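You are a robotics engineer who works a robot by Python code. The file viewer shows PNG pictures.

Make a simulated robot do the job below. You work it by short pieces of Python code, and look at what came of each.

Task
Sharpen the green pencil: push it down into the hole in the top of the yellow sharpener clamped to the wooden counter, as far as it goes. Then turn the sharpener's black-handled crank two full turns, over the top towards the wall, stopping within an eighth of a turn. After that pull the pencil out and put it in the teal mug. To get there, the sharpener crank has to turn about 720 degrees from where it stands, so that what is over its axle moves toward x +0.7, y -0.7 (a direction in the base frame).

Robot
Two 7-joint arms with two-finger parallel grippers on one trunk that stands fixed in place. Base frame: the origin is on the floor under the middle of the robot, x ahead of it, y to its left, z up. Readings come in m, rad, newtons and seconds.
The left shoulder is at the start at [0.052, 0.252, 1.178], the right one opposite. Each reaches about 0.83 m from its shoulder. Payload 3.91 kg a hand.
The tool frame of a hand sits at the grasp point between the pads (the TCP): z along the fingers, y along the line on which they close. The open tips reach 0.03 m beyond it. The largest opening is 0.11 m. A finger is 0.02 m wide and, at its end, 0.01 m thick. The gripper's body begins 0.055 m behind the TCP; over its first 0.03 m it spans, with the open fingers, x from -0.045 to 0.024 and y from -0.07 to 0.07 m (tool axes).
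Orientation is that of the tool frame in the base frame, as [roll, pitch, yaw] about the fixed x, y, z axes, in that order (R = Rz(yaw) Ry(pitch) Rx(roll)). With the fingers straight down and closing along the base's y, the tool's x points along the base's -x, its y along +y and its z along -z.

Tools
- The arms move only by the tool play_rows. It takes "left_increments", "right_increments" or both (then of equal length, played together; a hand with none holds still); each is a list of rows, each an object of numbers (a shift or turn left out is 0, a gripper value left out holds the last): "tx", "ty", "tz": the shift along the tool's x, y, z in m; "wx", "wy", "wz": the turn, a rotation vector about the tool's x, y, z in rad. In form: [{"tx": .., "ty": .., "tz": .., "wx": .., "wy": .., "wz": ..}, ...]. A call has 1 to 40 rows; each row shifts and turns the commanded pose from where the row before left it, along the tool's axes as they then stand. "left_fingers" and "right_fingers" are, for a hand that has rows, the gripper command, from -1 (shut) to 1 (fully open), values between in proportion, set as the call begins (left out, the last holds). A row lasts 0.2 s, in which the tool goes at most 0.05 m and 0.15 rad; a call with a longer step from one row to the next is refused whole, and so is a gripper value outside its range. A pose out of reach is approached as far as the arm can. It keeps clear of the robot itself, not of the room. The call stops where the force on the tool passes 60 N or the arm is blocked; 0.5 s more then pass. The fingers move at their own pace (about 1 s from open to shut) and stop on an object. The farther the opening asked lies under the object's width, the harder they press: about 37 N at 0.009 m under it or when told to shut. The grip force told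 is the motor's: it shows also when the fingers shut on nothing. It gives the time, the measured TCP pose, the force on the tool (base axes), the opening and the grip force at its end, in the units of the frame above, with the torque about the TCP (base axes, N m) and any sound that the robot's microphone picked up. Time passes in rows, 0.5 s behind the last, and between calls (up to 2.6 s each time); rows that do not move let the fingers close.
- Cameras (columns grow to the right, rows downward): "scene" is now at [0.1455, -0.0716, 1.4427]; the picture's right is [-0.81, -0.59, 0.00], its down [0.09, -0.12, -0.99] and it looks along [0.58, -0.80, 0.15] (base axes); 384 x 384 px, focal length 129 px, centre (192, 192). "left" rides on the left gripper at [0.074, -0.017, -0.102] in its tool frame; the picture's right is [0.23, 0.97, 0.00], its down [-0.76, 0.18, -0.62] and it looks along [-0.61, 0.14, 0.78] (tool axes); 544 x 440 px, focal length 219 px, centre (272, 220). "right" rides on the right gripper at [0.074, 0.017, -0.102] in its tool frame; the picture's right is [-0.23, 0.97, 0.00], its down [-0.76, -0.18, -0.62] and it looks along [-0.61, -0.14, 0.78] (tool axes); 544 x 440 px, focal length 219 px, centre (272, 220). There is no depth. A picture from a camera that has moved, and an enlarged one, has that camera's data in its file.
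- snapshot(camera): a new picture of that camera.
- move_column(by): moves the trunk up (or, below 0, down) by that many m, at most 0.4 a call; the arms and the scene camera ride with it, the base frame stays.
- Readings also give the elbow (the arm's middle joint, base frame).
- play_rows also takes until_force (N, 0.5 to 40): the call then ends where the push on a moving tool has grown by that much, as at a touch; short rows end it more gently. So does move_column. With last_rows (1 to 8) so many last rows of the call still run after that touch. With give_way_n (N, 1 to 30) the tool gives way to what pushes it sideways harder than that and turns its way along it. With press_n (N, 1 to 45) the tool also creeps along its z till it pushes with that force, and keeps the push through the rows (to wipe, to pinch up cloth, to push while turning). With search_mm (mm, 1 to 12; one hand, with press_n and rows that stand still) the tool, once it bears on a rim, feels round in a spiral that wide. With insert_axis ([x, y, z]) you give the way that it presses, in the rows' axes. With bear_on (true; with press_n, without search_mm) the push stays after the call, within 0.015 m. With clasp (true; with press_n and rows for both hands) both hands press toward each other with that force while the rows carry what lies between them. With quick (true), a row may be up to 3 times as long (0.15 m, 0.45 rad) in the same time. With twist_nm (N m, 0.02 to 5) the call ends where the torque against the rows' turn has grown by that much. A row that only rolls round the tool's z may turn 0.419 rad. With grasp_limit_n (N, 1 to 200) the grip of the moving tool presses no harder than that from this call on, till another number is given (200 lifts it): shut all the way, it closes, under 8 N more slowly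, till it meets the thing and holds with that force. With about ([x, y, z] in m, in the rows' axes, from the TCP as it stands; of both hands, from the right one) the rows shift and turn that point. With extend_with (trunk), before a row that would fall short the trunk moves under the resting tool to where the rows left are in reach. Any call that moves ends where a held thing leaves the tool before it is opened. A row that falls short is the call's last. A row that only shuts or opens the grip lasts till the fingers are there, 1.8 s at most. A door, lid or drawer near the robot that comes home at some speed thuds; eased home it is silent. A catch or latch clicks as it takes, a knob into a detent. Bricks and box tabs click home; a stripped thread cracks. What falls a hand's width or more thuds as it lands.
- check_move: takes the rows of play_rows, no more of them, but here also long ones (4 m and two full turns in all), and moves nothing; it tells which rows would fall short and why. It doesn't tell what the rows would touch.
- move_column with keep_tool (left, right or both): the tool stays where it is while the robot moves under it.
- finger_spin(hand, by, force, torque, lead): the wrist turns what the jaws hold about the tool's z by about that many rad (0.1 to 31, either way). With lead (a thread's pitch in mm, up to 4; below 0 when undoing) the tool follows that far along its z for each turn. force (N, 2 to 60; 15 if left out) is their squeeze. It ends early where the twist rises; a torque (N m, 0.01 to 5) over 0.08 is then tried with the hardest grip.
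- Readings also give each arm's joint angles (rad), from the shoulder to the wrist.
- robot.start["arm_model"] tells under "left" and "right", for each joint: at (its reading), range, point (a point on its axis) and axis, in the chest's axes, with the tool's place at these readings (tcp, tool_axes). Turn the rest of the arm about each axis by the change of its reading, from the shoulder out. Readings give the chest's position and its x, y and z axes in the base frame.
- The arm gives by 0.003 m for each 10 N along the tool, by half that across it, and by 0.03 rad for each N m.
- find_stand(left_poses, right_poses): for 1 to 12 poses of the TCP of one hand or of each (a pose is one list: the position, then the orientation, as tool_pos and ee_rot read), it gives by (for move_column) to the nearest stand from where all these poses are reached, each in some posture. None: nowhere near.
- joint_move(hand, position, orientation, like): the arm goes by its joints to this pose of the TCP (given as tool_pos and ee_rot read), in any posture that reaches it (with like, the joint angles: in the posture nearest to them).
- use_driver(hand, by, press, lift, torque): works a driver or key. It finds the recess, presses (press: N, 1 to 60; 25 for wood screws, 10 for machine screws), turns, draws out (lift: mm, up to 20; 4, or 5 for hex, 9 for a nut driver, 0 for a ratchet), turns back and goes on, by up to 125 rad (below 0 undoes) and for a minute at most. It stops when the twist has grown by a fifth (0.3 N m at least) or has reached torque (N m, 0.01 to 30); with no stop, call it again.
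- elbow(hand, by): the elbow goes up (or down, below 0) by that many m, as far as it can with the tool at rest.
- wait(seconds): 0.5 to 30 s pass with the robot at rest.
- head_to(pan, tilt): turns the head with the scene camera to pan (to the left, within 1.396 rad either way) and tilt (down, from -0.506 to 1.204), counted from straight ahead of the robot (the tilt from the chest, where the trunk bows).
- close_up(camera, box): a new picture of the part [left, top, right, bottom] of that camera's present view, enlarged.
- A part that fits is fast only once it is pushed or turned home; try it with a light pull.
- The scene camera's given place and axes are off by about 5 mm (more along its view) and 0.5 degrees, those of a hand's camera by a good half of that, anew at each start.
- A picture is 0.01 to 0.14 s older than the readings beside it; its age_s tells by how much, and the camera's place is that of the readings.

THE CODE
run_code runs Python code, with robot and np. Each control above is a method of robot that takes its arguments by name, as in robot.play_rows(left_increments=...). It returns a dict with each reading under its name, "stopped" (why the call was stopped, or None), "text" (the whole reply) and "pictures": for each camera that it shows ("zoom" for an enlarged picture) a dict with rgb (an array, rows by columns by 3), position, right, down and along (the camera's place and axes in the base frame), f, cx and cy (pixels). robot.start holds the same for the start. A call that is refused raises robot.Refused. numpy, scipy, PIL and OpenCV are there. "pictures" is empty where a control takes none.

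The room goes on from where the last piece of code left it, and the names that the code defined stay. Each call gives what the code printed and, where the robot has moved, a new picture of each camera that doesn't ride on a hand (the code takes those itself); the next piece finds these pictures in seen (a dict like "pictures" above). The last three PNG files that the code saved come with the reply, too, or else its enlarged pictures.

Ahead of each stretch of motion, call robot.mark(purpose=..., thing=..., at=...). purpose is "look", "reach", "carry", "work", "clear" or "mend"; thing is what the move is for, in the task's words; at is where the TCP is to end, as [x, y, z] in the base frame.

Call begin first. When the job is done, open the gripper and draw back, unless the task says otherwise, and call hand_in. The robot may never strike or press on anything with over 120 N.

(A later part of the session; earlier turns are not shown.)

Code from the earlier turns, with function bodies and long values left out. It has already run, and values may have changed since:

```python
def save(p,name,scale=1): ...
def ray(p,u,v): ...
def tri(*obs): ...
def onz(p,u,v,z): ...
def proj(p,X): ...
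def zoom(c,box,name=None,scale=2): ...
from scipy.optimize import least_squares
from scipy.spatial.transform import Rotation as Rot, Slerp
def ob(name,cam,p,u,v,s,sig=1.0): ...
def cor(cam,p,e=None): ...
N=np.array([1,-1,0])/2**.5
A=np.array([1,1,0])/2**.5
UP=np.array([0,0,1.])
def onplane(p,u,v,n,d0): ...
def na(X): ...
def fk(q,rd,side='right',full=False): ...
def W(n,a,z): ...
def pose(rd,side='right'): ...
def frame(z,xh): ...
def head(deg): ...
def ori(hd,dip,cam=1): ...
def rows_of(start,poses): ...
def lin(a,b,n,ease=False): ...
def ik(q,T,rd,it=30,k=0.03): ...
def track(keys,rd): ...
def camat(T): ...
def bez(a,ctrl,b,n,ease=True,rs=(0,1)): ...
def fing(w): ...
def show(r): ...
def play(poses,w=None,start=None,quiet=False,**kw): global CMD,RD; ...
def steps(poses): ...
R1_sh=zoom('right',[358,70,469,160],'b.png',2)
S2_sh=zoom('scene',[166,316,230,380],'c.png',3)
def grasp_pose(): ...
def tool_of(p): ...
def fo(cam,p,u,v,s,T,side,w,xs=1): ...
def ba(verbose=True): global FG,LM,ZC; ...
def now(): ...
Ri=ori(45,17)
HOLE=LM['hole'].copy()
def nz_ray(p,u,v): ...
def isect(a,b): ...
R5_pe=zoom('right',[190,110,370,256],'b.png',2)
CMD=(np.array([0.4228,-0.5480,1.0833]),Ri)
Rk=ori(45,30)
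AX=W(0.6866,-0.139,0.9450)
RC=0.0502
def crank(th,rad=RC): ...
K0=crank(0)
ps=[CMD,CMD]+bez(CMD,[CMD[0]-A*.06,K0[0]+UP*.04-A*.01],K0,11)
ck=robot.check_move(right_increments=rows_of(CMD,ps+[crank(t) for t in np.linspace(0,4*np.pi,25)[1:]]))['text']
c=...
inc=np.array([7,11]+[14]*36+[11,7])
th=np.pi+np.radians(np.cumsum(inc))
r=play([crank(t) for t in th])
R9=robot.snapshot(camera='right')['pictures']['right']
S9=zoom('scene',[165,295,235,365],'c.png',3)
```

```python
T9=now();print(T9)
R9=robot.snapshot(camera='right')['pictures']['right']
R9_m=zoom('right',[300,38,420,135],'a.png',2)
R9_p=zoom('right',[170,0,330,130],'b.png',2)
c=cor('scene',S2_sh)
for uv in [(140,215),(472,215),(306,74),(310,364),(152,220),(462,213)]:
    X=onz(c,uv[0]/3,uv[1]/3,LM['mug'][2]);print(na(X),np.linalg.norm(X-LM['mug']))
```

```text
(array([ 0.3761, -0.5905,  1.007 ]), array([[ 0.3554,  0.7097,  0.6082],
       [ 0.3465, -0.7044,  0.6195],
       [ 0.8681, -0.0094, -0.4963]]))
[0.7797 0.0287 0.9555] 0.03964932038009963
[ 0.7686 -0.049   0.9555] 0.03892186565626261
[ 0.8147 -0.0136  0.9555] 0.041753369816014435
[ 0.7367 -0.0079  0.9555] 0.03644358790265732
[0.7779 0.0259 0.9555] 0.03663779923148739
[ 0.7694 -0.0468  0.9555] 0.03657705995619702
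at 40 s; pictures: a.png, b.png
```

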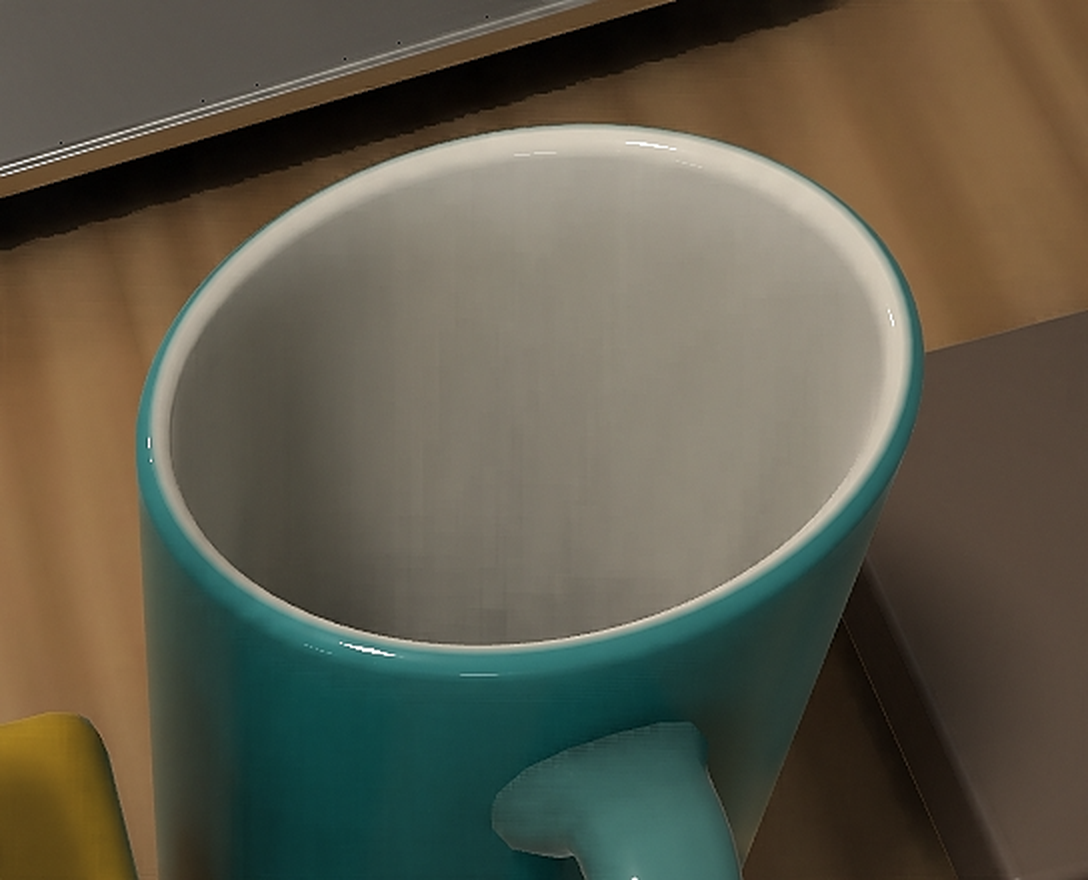

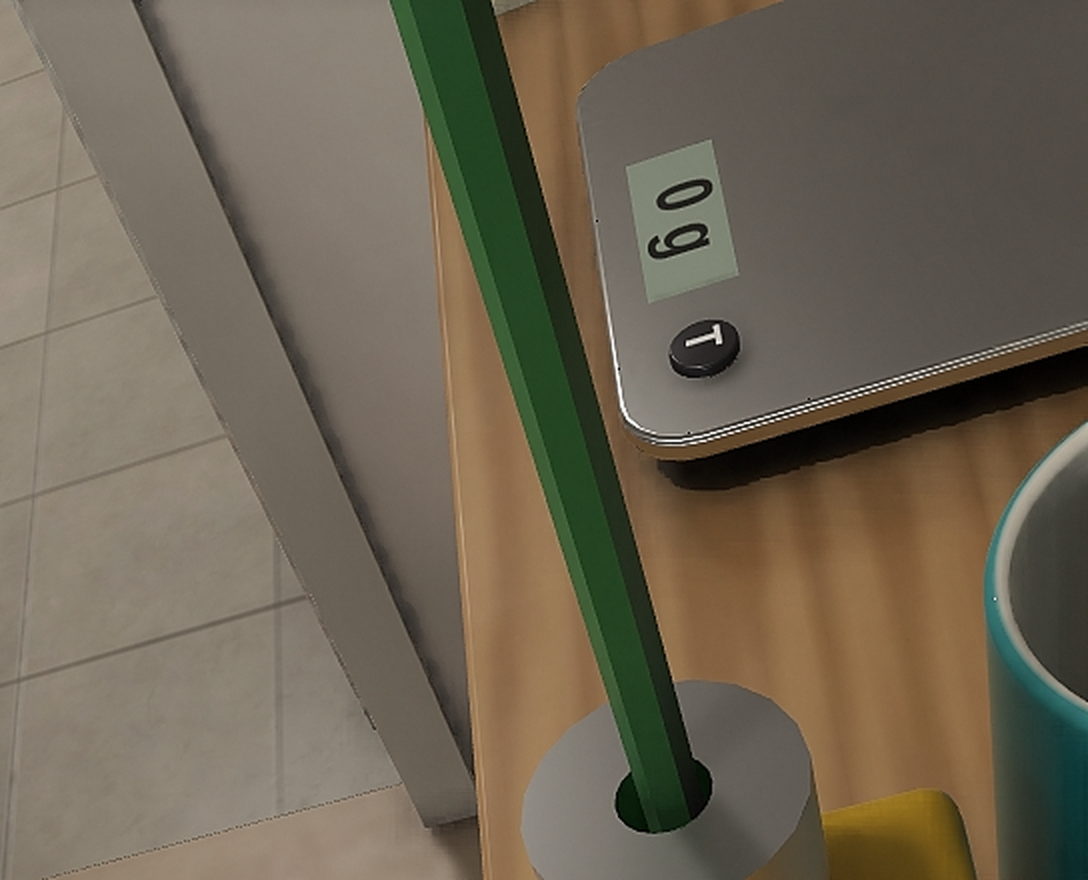

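```python
cr=cor('right',R9_m);cs=cor('scene',S2_sh)
rim=[(cr,u/2,v/2) for u,v in[(154,440),(200,298),(400,161),(590,127),(800,177),(909,350),(830,515),(650,625),(470,652),(260,600)]]+[(cs,u/3,v/3) for u,v in[(143,220),(469,215),(306,75),(310,361),(190,118),(425,320),(190,322)]]
s=least_squares(lambda x:[np.linalg.norm((onz(*o,x[2])-x[:3])[:2])-x[3] for o in rim],np.r_[LM['mug'],.039],x_scale=.01)
MUG=s.x[:3];print('mug',MUG,na(MUG),s.x[3],np.abs(s.fun).max())
cp=cor('right',R9_p);o,d1=ray(cp,441/2,0);_,d2=ray(cp,662/2,775/2);nn=np.cross(d1,d2);nn/=np.linalg.norm(nn)
c9=cor('scene',S9);top=onplane(c9,512/3,68/3,nn,o@nn);low=onplane(c9,546/3,690/3,nn,o@nn)
print('top',na(top),'low',na(low),'hole',na(onz(cp,663/2,794/2,HOLE[2])))
PD=(low-top)/np.linalg.norm(low-top);PT=top+PD*.172;print(na(PD),na(PT))
Rp=ori(45,30)
GP=(top+PD*.024-Rp[:,2]*.016,Rp);print('GP',GP[0],na(GP[0]))
TIP2=Rp.T@(PT-GP[0]);END2=Rp.T@(top-GP[0]);PD2=Rp.T@PD
box=np.array([[x,y,z] for x in(-.045,.024) for y in(-.07,0,.07) for z in(-.055,-.11)])
def clear(T):
    p,R=T;pts=[(p+R@b,0) for b in box]+[(p+R@np.array([.08,.017,-.11]),.025),(p-R[:,2]*.19,.05)]
    def dbox(X,lo,hi): x=na(X);return np.linalg.norm(np.maximum(0,np.maximum(np.array(lo)-x,x-np.array(hi))))
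    return [round(float(min(dbox(X,lo,hi)-r_ for X,r_ in pts)),3) for lo,hi in[((.835,-1,1.22),(2,1,1.245)),((.645,-.15,.86),(.727,-.025,1.005)),((.87,-.06,.86),(1.1,.12,.975))]]
def turn_to(a,b):
    ax=np.cross(a,b);s_=np.linalg.norm(ax);return Rot.from_rotvec(ax/s_*np.arctan2(s_,a@b)).as_matrix()
def plan(GP,TIP2,PD2):
    R0=GP[1];tip0=GP[0]+R0@TIP2;pd0=R0@PD2
    Rz=Rot.from_euler('z',-28,degrees=True).as_matrix()
    R1_=Rz@turn_to(pd0,-UP)@R0
    L=head(55);lean=lambda a:turn_to(UP,UP*np.cos(np.radians(a))+L*np.sin(np.radians(a)))@R1_
    out=tip0-pd0*.058
    tips=[(tip0-pd0*d,R0) for d in(.004,.011,.02,.031,.044,.058)]
    over=(MUG+UP*.008,lean(4))
    tips+=bez((out,R0),[out-pd0*.03,MUG+UP*.06],over,9,ease=False)
    bot=np.r_[MUG[:2],ZC+.02]-L*.024
    tips+=lin(over,(bot,lean(28)),7)
    return [(t-R@TIP2,R) for t,R in tips]
pl=plan(GP,TIP2,PD2)
for T in pl:
    tip=T[0]+T[1]@TIP2;u=-T[1]@PD2;atrim=tip+u*(MUG[2]-tip[2])/u[2]
    print(np.round(na(T[0]),3),'tip',np.round(na(tip),3),clear(T),round(np.linalg.norm(atrim-MUG),3))
K=CMD
reach=[K,K]+bez(K,[K[0]+UP*.06,GP[0]-A*.06],GP,11);print(steps(reach+pl))
print(robot.check_move(right_increments=rows_of(CMD,reach+pl))['text'])
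```

```text
mug [ 0.539  -0.554   0.9573] [ 0.7728 -0.0106  0.9573] 0.03822129928230717 0.002153608151749385
top [ 0.6844 -0.0495  1.1139] low [ 0.685  -0.0578  0.9886] hole [ 0.6847 -0.06    0.9855]
[ 0.005  -0.0661 -0.9978] [ 0.6853 -0.0609  0.9423]
GP [ 0.4381 -0.5299  1.098 ] [ 0.6845 -0.0649  1.098 ]
[ 0.685 -0.065  1.102] tip [ 0.685 -0.061  0.946] [0.091, 0.085, 0.18] 0.101
[ 0.684 -0.064  1.109] tip [ 0.685 -0.06   0.953] [0.088, 0.092, 0.184] 0.101
[ 0.684 -0.064  1.118] tip [ 0.685 -0.06   0.962] [0.085, 0.101, 0.19] 0.101
[ 0.684 -0.063  1.129] tip [ 0.685 -0.059  0.973] [0.082, 0.112, 0.197] 0.101
[ 0.684 -0.062  1.142] tip [ 0.685 -0.058  0.986] [0.081, 0.125, 0.207] 0.101
[ 0.684 -0.061  1.156] tip [ 0.685 -0.057  1.   ] [0.081, 0.139, 0.217] 0.101
[ 0.686 -0.059  1.164] tip [ 0.688 -0.055  1.009] [0.081, 0.148, 0.225] 0.097
[ 0.693 -0.054  1.169] tip [ 0.696 -0.05   1.014] [0.076, 0.153, 0.228] 0.088
[ 0.704 -0.048  1.172] tip [ 0.708 -0.044  1.016] [0.068, 0.155, 0.226] 0.075
[ 0.717 -0.04   1.171] tip [ 0.722 -0.037  1.015] [0.058, 0.153, 0.22] 0.059
[ 0.731 -0.033  1.167] tip [ 0.736 -0.029  1.011] [0.047, 0.148, 0.211] 0.043
[ 0.744 -0.025  1.16 ] tip [ 0.75  -0.022  1.004] [0.039, 0.141, 0.2] 0.027
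[ 0.755 -0.019  1.15 ] tip [ 0.762 -0.016  0.994] [0.036, 0.131, 0.188] 0.013
[ 0.762 -0.015  1.137] tip [ 0.77  -0.012  0.981] [0.042, 0.117, 0.175] 0.004
[ 0.764 -0.013  1.121] tip [ 0.773 -0.011  0.965] [0.055, 0.101, 0.163] 0.001
[ 0.763 -0.007  1.109] tip [ 0.773 -0.014  0.953] [0.06, 0.089, 0.157] 0.003
[ 0.762 -0.001  1.096] tip [ 0.774 -0.017  0.941] [0.065, 0.078, 0.15] 0.004
[0.761 0.005 1.083] tip [ 0.775 -0.021  0.929] [0.069, 0.065, 0.144] 0.003
[0.76  0.01  1.069] tip [ 0.775 -0.024  0.917] [0.073, 0.052, 0.137] 0.001
[0.759 0.016 1.054] tip [ 0.776 -0.028  0.906] [0.078, 0.039, 0.13] 0.003
[0.758 0.021 1.039] tip [ 0.776 -0.031  0.894] [0.086, 0.028, 0.123] 0.009
[0.757 0.026 1.024] tip [ 0.777 -0.034  0.882] [0.095, 0.02, 0.116] 0.016
(np.float64(0.017911775666282218), np.float64(0.05983986006837716))
every row is in reach
at 40 s; pictures: scene
```

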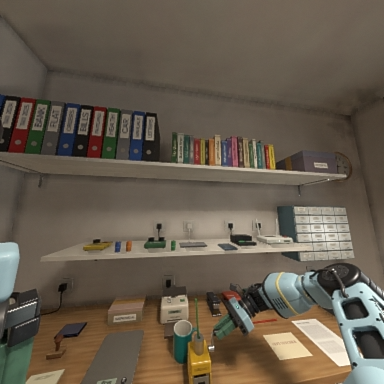

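```python
GP=(GP[0]+N*.001,GP[1])
reach=[K,K]+bez(K,[K[0]+UP*.06,GP[0]-A*.06],GP,11)
robot.mark(purpose="reach",thing="green pencil in the sharpener",at=[float(x) for x in GP[0]])
r=play(reach,w=.04)
T=now();print(T)
R10=zoom('right',[190,110,370,256],'b.png',2)
S10=zoom('scene',[165,295,235,365],'c.png',3)
print(2*proj(cor('right',R10),top),2*proj(cor('right',R10),T[0]+T[1]@END2))
```

```text
stopped None
time_s 43.7
right_tool_pos [0.4397, -0.5294, 1.0987]
right_ee_rot [3.137, -1.049, 0.791]
right_contact_force [-0.5, 0.5, 0.0]
right_wrist_torque [0.02, 0.01, 0.0]
right_grip_width 0.0394
right_grasp_force 0.1
right_joint angles [0.752, 1.95, -0.705, 1.653, -0.066, 0.885, -1.585]
right_elbow [0.0372, -0.5673, 1.2833]
right joints allow a turn about the tool's z of [5.411, -1.745]
chest position [0.0337, 0.0006, 1.1838]
err [0.0009 0.0013 0.0007] [-0.0003 -0.0029  0.0016]
(array([ 0.4389, -0.5311,  1.099 ]), array([[ 0.3496,  0.7095,  0.6119],
       [ 0.3568, -0.7047,  0.6133],
       [ 0.8663,  0.0039, -0.4995]]))
[436.0387 364.2104] [447.3941 357.0532]
at 44 s; pictures: scene, b.png, c.png
```

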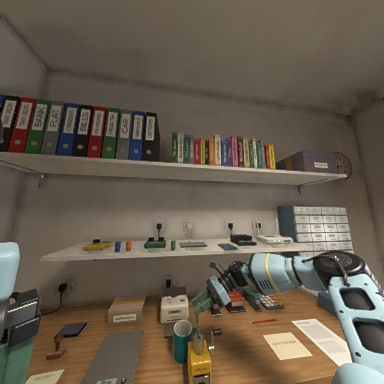

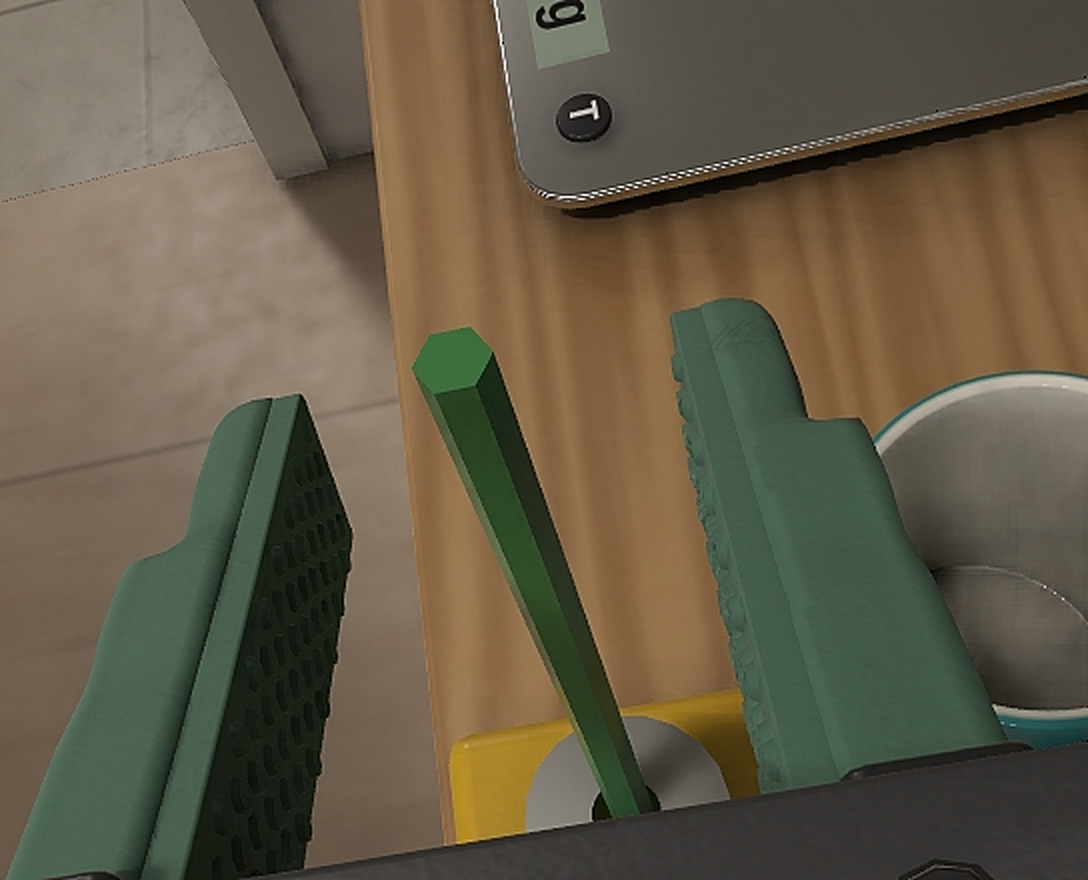

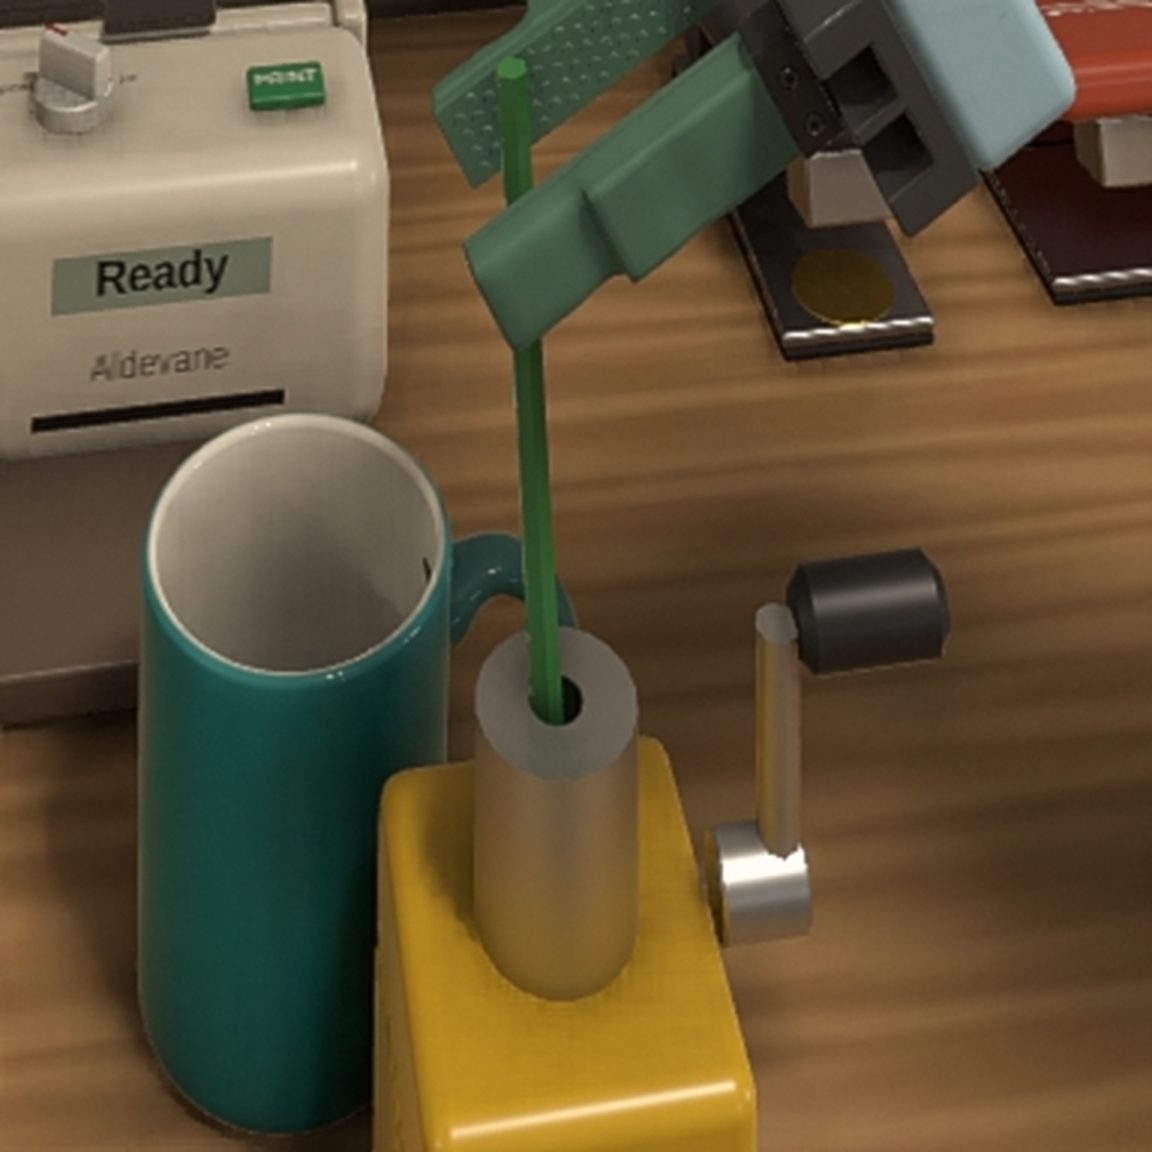

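```python
robot.mark(purpose="reach",thing="green pencil in the sharpener",at=[float(x) for x in GP[0]])
r=play([CMD],w=0,grasp_limit_n=25)
if 0.004<r['right_grip_width']<0.009:
    pl=plan(GP,TIP2,PD2)
    robot.mark(purpose="carry",thing="green pencil out of the sharpener and into the teal mug",at=[float(x) for x in pl[-1][0]-UP*.012])
    r=play(pl[:14])
    T=now();print(T)
    R11=zoom('right',[190,110,370,256],'b.png',2)
    S11=zoom('scene',[150,280,230,360],'c.png',3)
    c=cor('scene',S11);print(3*proj(c,T[0]+T[1]@TIP2),3*proj(c,T[0]+T[1]@END2),3*proj(c,MUG))
```

```text
stopped None
time_s 45.8
right_tool_pos [0.4399, -0.5292, 1.0986]
right_ee_rot [3.137, -1.049, 0.791]
right_contact_force [-0.2, 0.8, 1.0]
right_mean force [-0.13, 0.05, 0.08]
right_wrist_torque [-0.02, -0.02, 0.02]
right_grip_width 0.0059
right_grasp_force 22.6
right_joint angles [0.752, 1.948, -0.703, 1.653, -0.068, 0.883, -1.585]
right_elbow [0.0374, -0.5681, 1.2816]
right joints allow a turn about the tool's z of [5.411, -1.745]
chest position [0.0338, 0.0005, 1.1838]
err [0.0011 0.0015 0.0006] [-0.0003 -0.0029  0.0016]
stopped None
time_s 48.9
right_tool_pos [0.5279, -0.549, 1.1367]
right_ee_rot [3.076, -1.056, 0.409]
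right_contact_force [-0.7, -1.4, -1.0]
right_wrist_torque [-0.02, 0.0, -0.03]
right_grip_width 0.0059
right_grasp_force 22.9
right_joint angles [0.403, 2.04, -0.34, 1.656, -0.058, 0.415, -1.255]
right_elbow [0.0809, -0.5514, 1.3201]
right joints allow a turn about the tool's z of [5.061, -2.443]
chest position [0.0341, 0.0004, 1.1835]
err [-0.0007  0.0002  0.    ] [ 0.0019 -0.0001 -0.0001]
(array([ 0.527 , -0.5495,  1.1381]), array([[ 0.4539,  0.348 ,  0.8203],
       [ 0.1968, -0.937 ,  0.2886],
       [ 0.8691,  0.0304, -0.4937]]))
[491.3223 598.0269] [463.9559 -32.8543] [478.6866 685.1092]
at 49 s; pictures: scene, b.png, c.png
```

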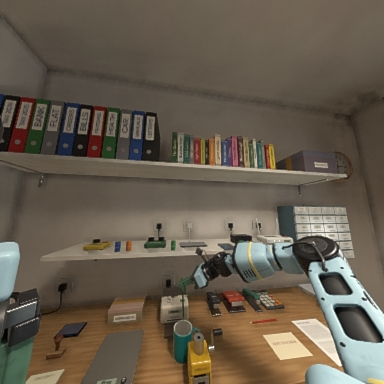

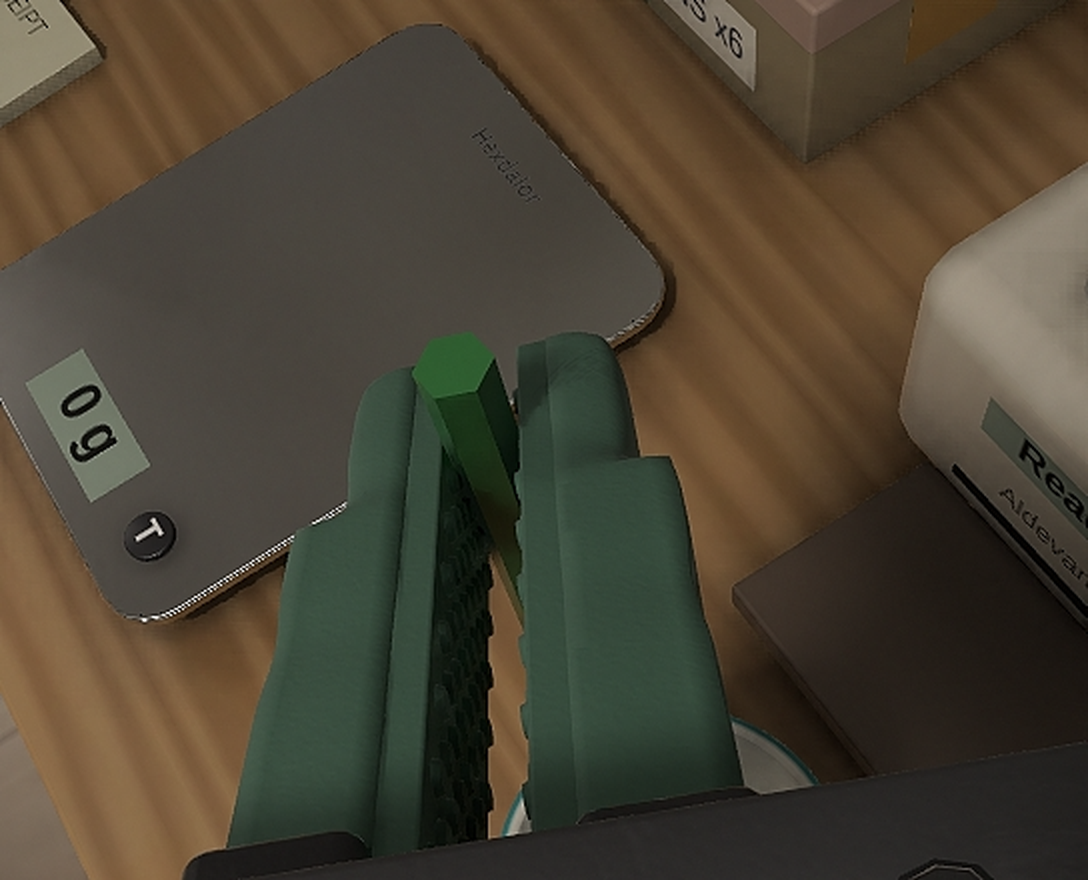

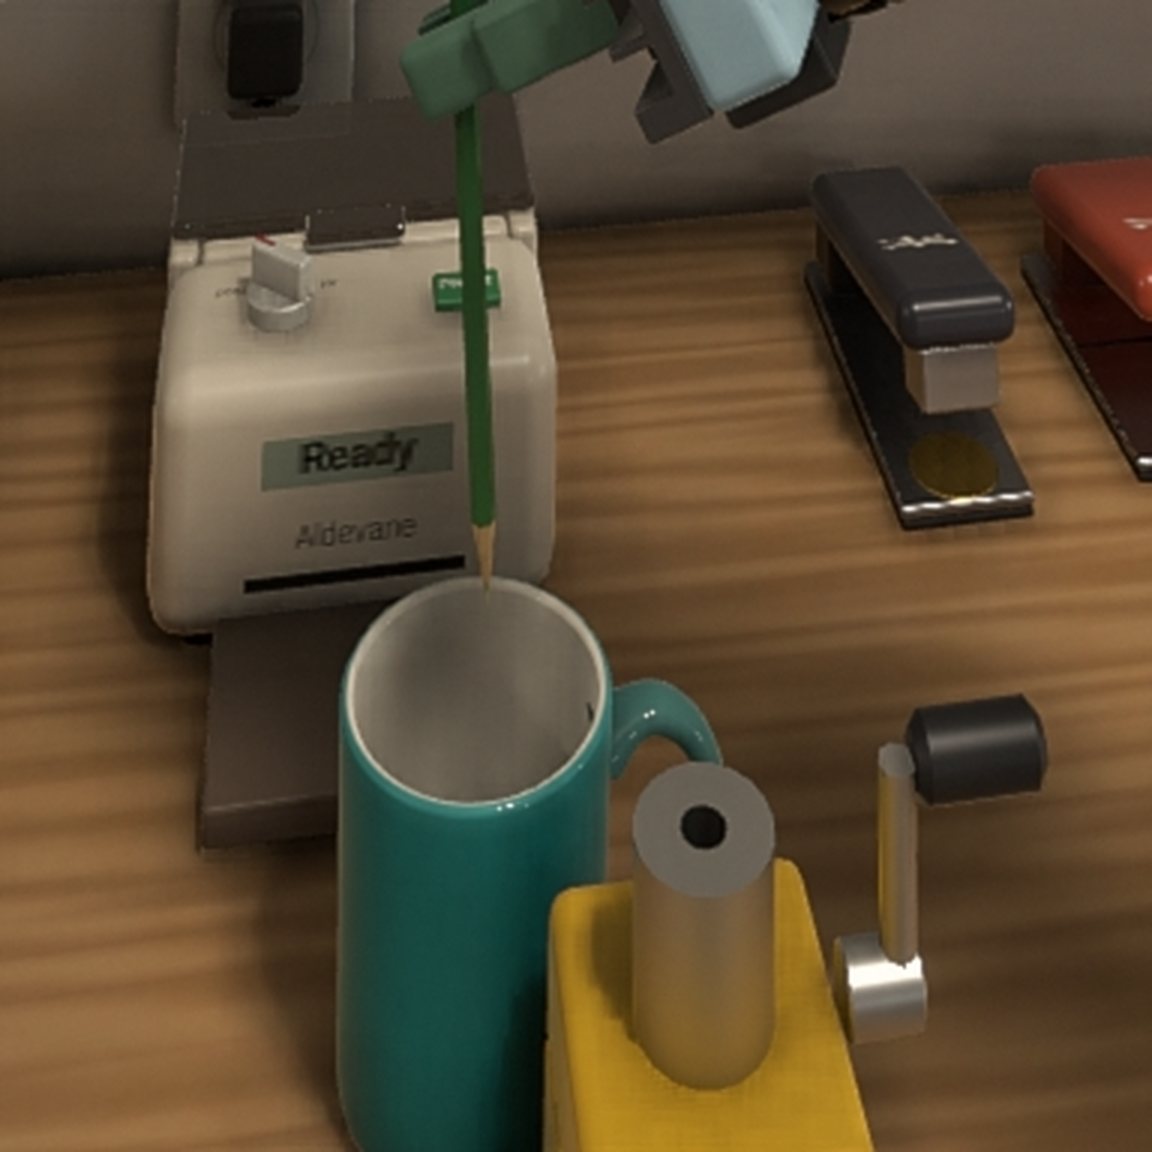

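```python
c=cor('right',R5_pe)
print([(z,round(float(np.linalg.norm((onz(c,500,340.5,z)-MUG)[:2])),4)) for z in(.864,.868,.872,.876)])
robot.mark(purpose="carry",thing="green pencil into the teal mug",at=[float(x) for x in pl[-1][0]-UP*.012])
r=play(pl[14:])
B0=CMD
if np.linalg.norm(r['right_contact_force'])<2.5:
    r=play([(B0[0]-UP*d,B0[1]) for d in np.cumsum([.003,.003,.002,.002,.0015,.0015,.001,.001,.001,.001])],until_force=1.5)
T=now();print(T,'tip',na(T[0]+T[1]@TIP2))
R12=robot.snapshot(camera='right')['pictures']['right'];save(R12,'a.png',2)
S12=zoom('scene',[145,285,235,375],'c.png',3)
```

```text
[(0.864, 0.0364), (0.868, 0.0338), (0.872, 0.0312), (0.876, 0.0286)]
stopped None
time_s 51.1
right_tool_pos [0.5551, -0.5161, 1.0238]
right_ee_rot [2.77, -0.687, 0.597]
right_contact_force [-0.8, -0.2, 0.2]
right_wrist_torque [0.05, 0.01, 0.0]
right_grip_width 0.0059
right_grasp_force 22.7
right_joint angles [-0.11, 2.328, -0.195, 1.745, -0.112, 0.052, -1.169]
right_elbow [0.1872, -0.5019, 1.3596]
right joints allow a turn about the tool's z of [5.585, -2.967]
chest position [0.0336, 0.0004, 1.1835]
err [ 0.0011  0.0011 -0.0001] [ 0.0053 -0.0029  0.0019]
stopped stopped in row 10 (right hand): the force on the tool changed by as much as was asked; the commanded pose now lies on the row's line, as far along as the tool got
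time_s 53.8
right_tool_pos [0.5542, -0.5173, 1.0092]
right_ee_rot [2.766, -0.688, 0.597]
right_contact_force [0.6, -0.5, 0.0]
right_wrist_torque [-0.03, -0.04, 0.03]
right_grip_width 0.0059
right_grasp_force 22.7
right_joint angles [-0.147, 2.302, -0.175, 1.74, -0.126, 0.028, -1.178]
right_elbow [0.1891, -0.5081, 1.349]
right joints allow a turn about the tool's z of [5.585, -2.967]
chest position [0.0337, 0.0006, 1.1835]
stopped in row 10 (right hand) the force on the tool changed by as much as was asked; the commanded pose now lies on the row's line, as far along as the tool got
err [ 0.0002 -0.0001  0.0023] [ 0.0033 -0.0055 -0.0007]
(array([ 0.5532, -0.5169,  1.0095]), array([[ 0.6395,  0.3333,  0.6928],
       [ 0.436 , -0.8994,  0.0303],
       [ 0.6332,  0.2827, -0.7205]])) tip [ 0.7764 -0.034   0.867 ]
at 54 s; pictures: scene, a.png, c.png
```

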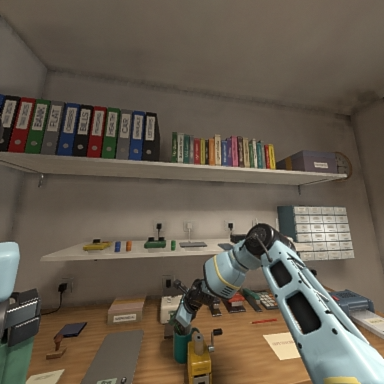

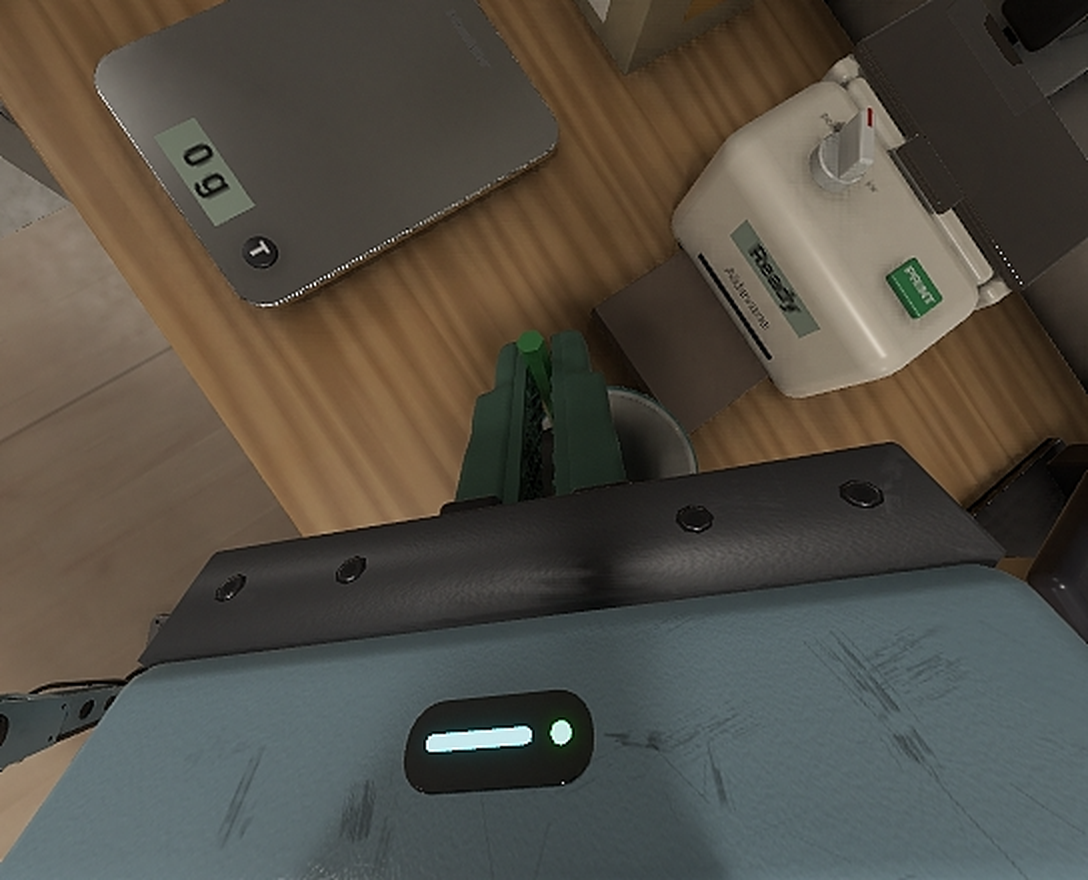

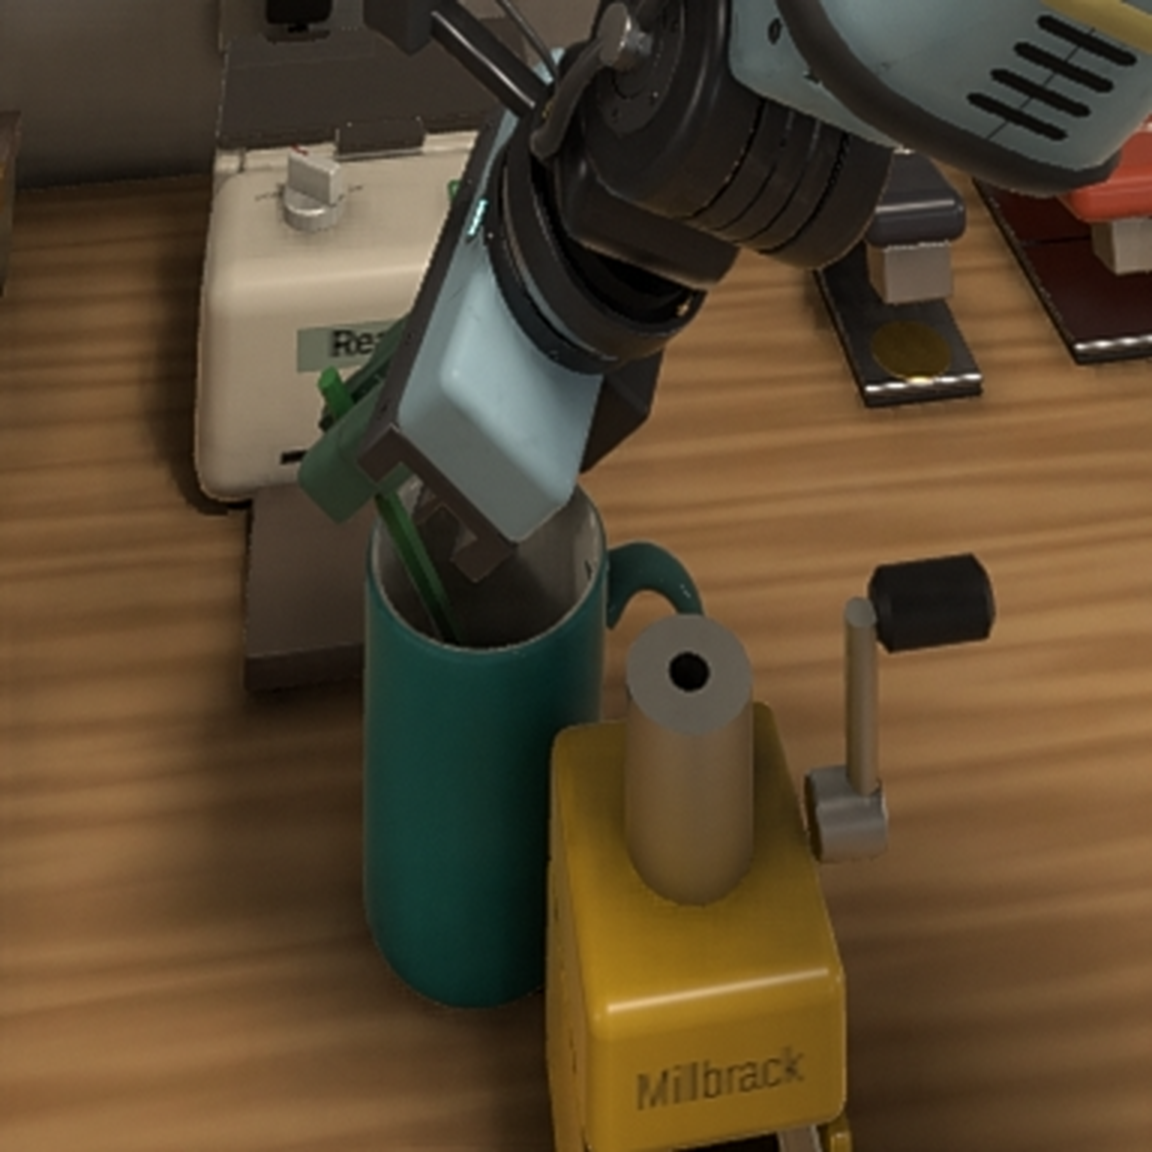

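```python
K=CMD
E=(K[0]-K[1][:,2]*.13-A*.04,ori(30,40))
ps=[K,K,K]+bez(K,[K[0]-K[1][:,2]*.07+UP*.01],E,9,rs=(.25,1));print(steps(ps),[clear(T) for T in ps])
ck=robot.check_move(right_increments=rows_of(CMD,ps))['text'];print(ck)
if ck.startswith('every'):
    robot.mark(purpose="clear",thing="green pencil in the teal mug",at=[float(x) for x in E[0]])
    r=play(ps,w=.055)
    R13=robot.snapshot(camera='right')['pictures']['right'];save(R13,'a.png',2)
    S13=zoom('scene',[145,294,235,384],'c.png',3)
```

```text
(np.float64(0.02561722973722441), np.float64(0.08279695060825787)) [[0.103, 0.015, 0.106], [0.103, 0.015, 0.106], [0.103, 0.015, 0.106], [0.102, 0.015, 0.111], [0.102, 0.013, 0.123], [0.102, 0.025, 0.139], [0.101, 0.043, 0.156], [0.098, 0.063, 0.171], [0.096, 0.08, 0.186], [0.094, 0.092, 0.197], [0.093, 0.097, 0.205], [0.093, 0.099, 0.208]]
every row is in reach
stopped None
time_s 57.1
right_tool_pos [0.4359, -0.5476, 1.1041]
right_ee_rot [3.136, -0.866, 0.529]
right_contact_force [-0.5, 1.5, -0.4]
right_wrist_torque [0.03, 0.02, 0.02]
right_grip_width 0.0555
right_grasp_force 0.0
right_joint angles [0.663, 2.129, -0.681, 1.766, -0.129, 0.654, -1.33]
right_elbow [0.0349, -0.5416, 1.3384]
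right joints allow a turn about the tool's z of [5.061, -2.269]
chest position [0.0339, 0.0005, 1.1835]
err [0.0003 0.0017 0.0015] [-0.0065  0.0039  0.0011]
at 57 s; pictures: scene, a.png, c.png
```

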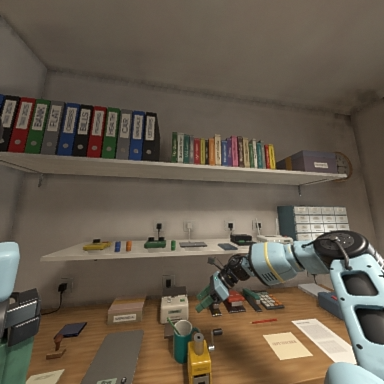

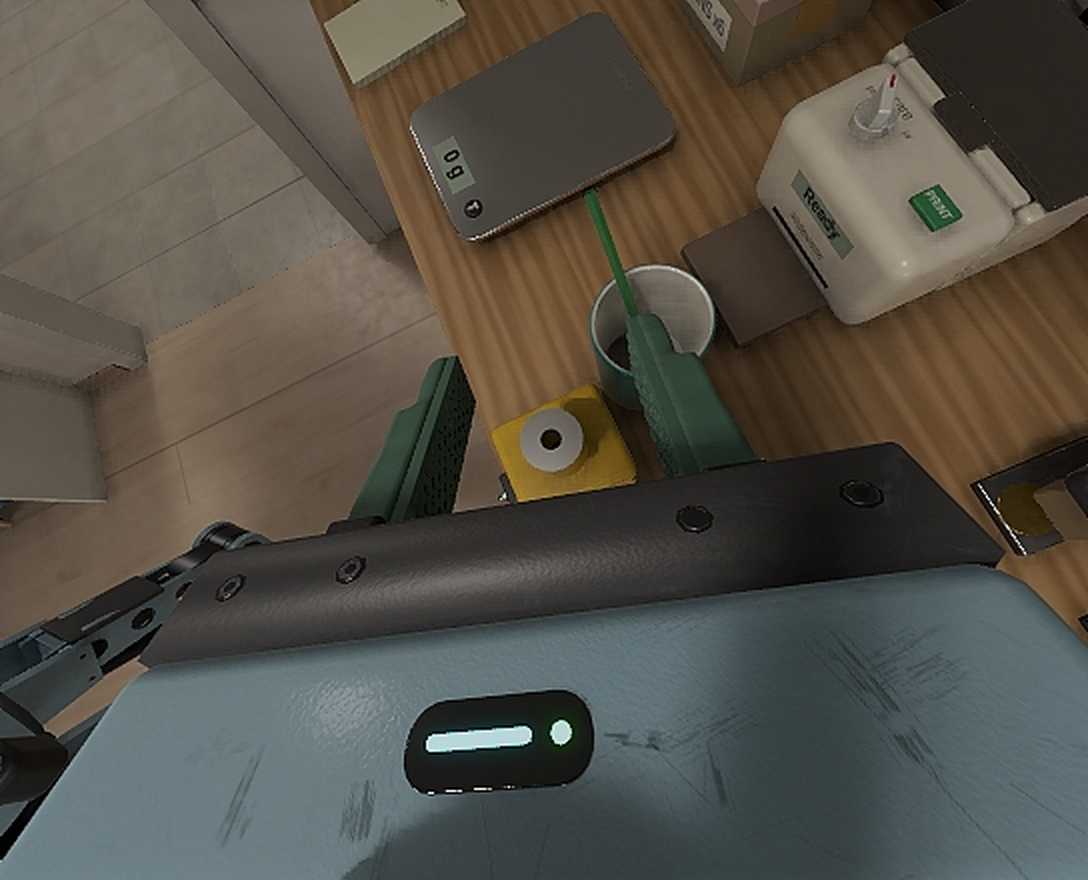

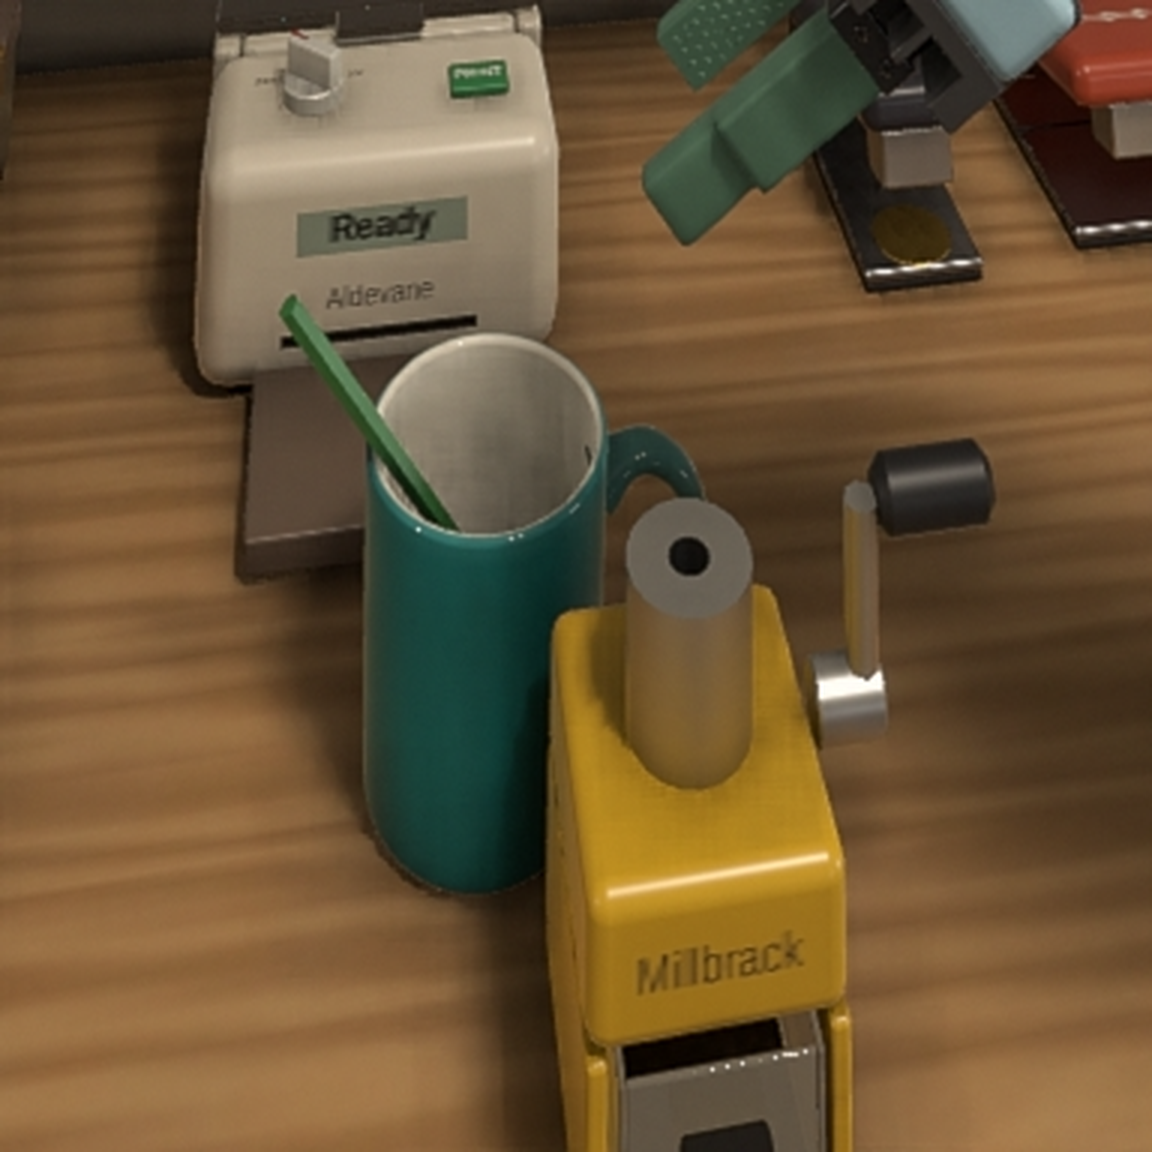

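Request:
hand_in()

```text
Handed in.
```

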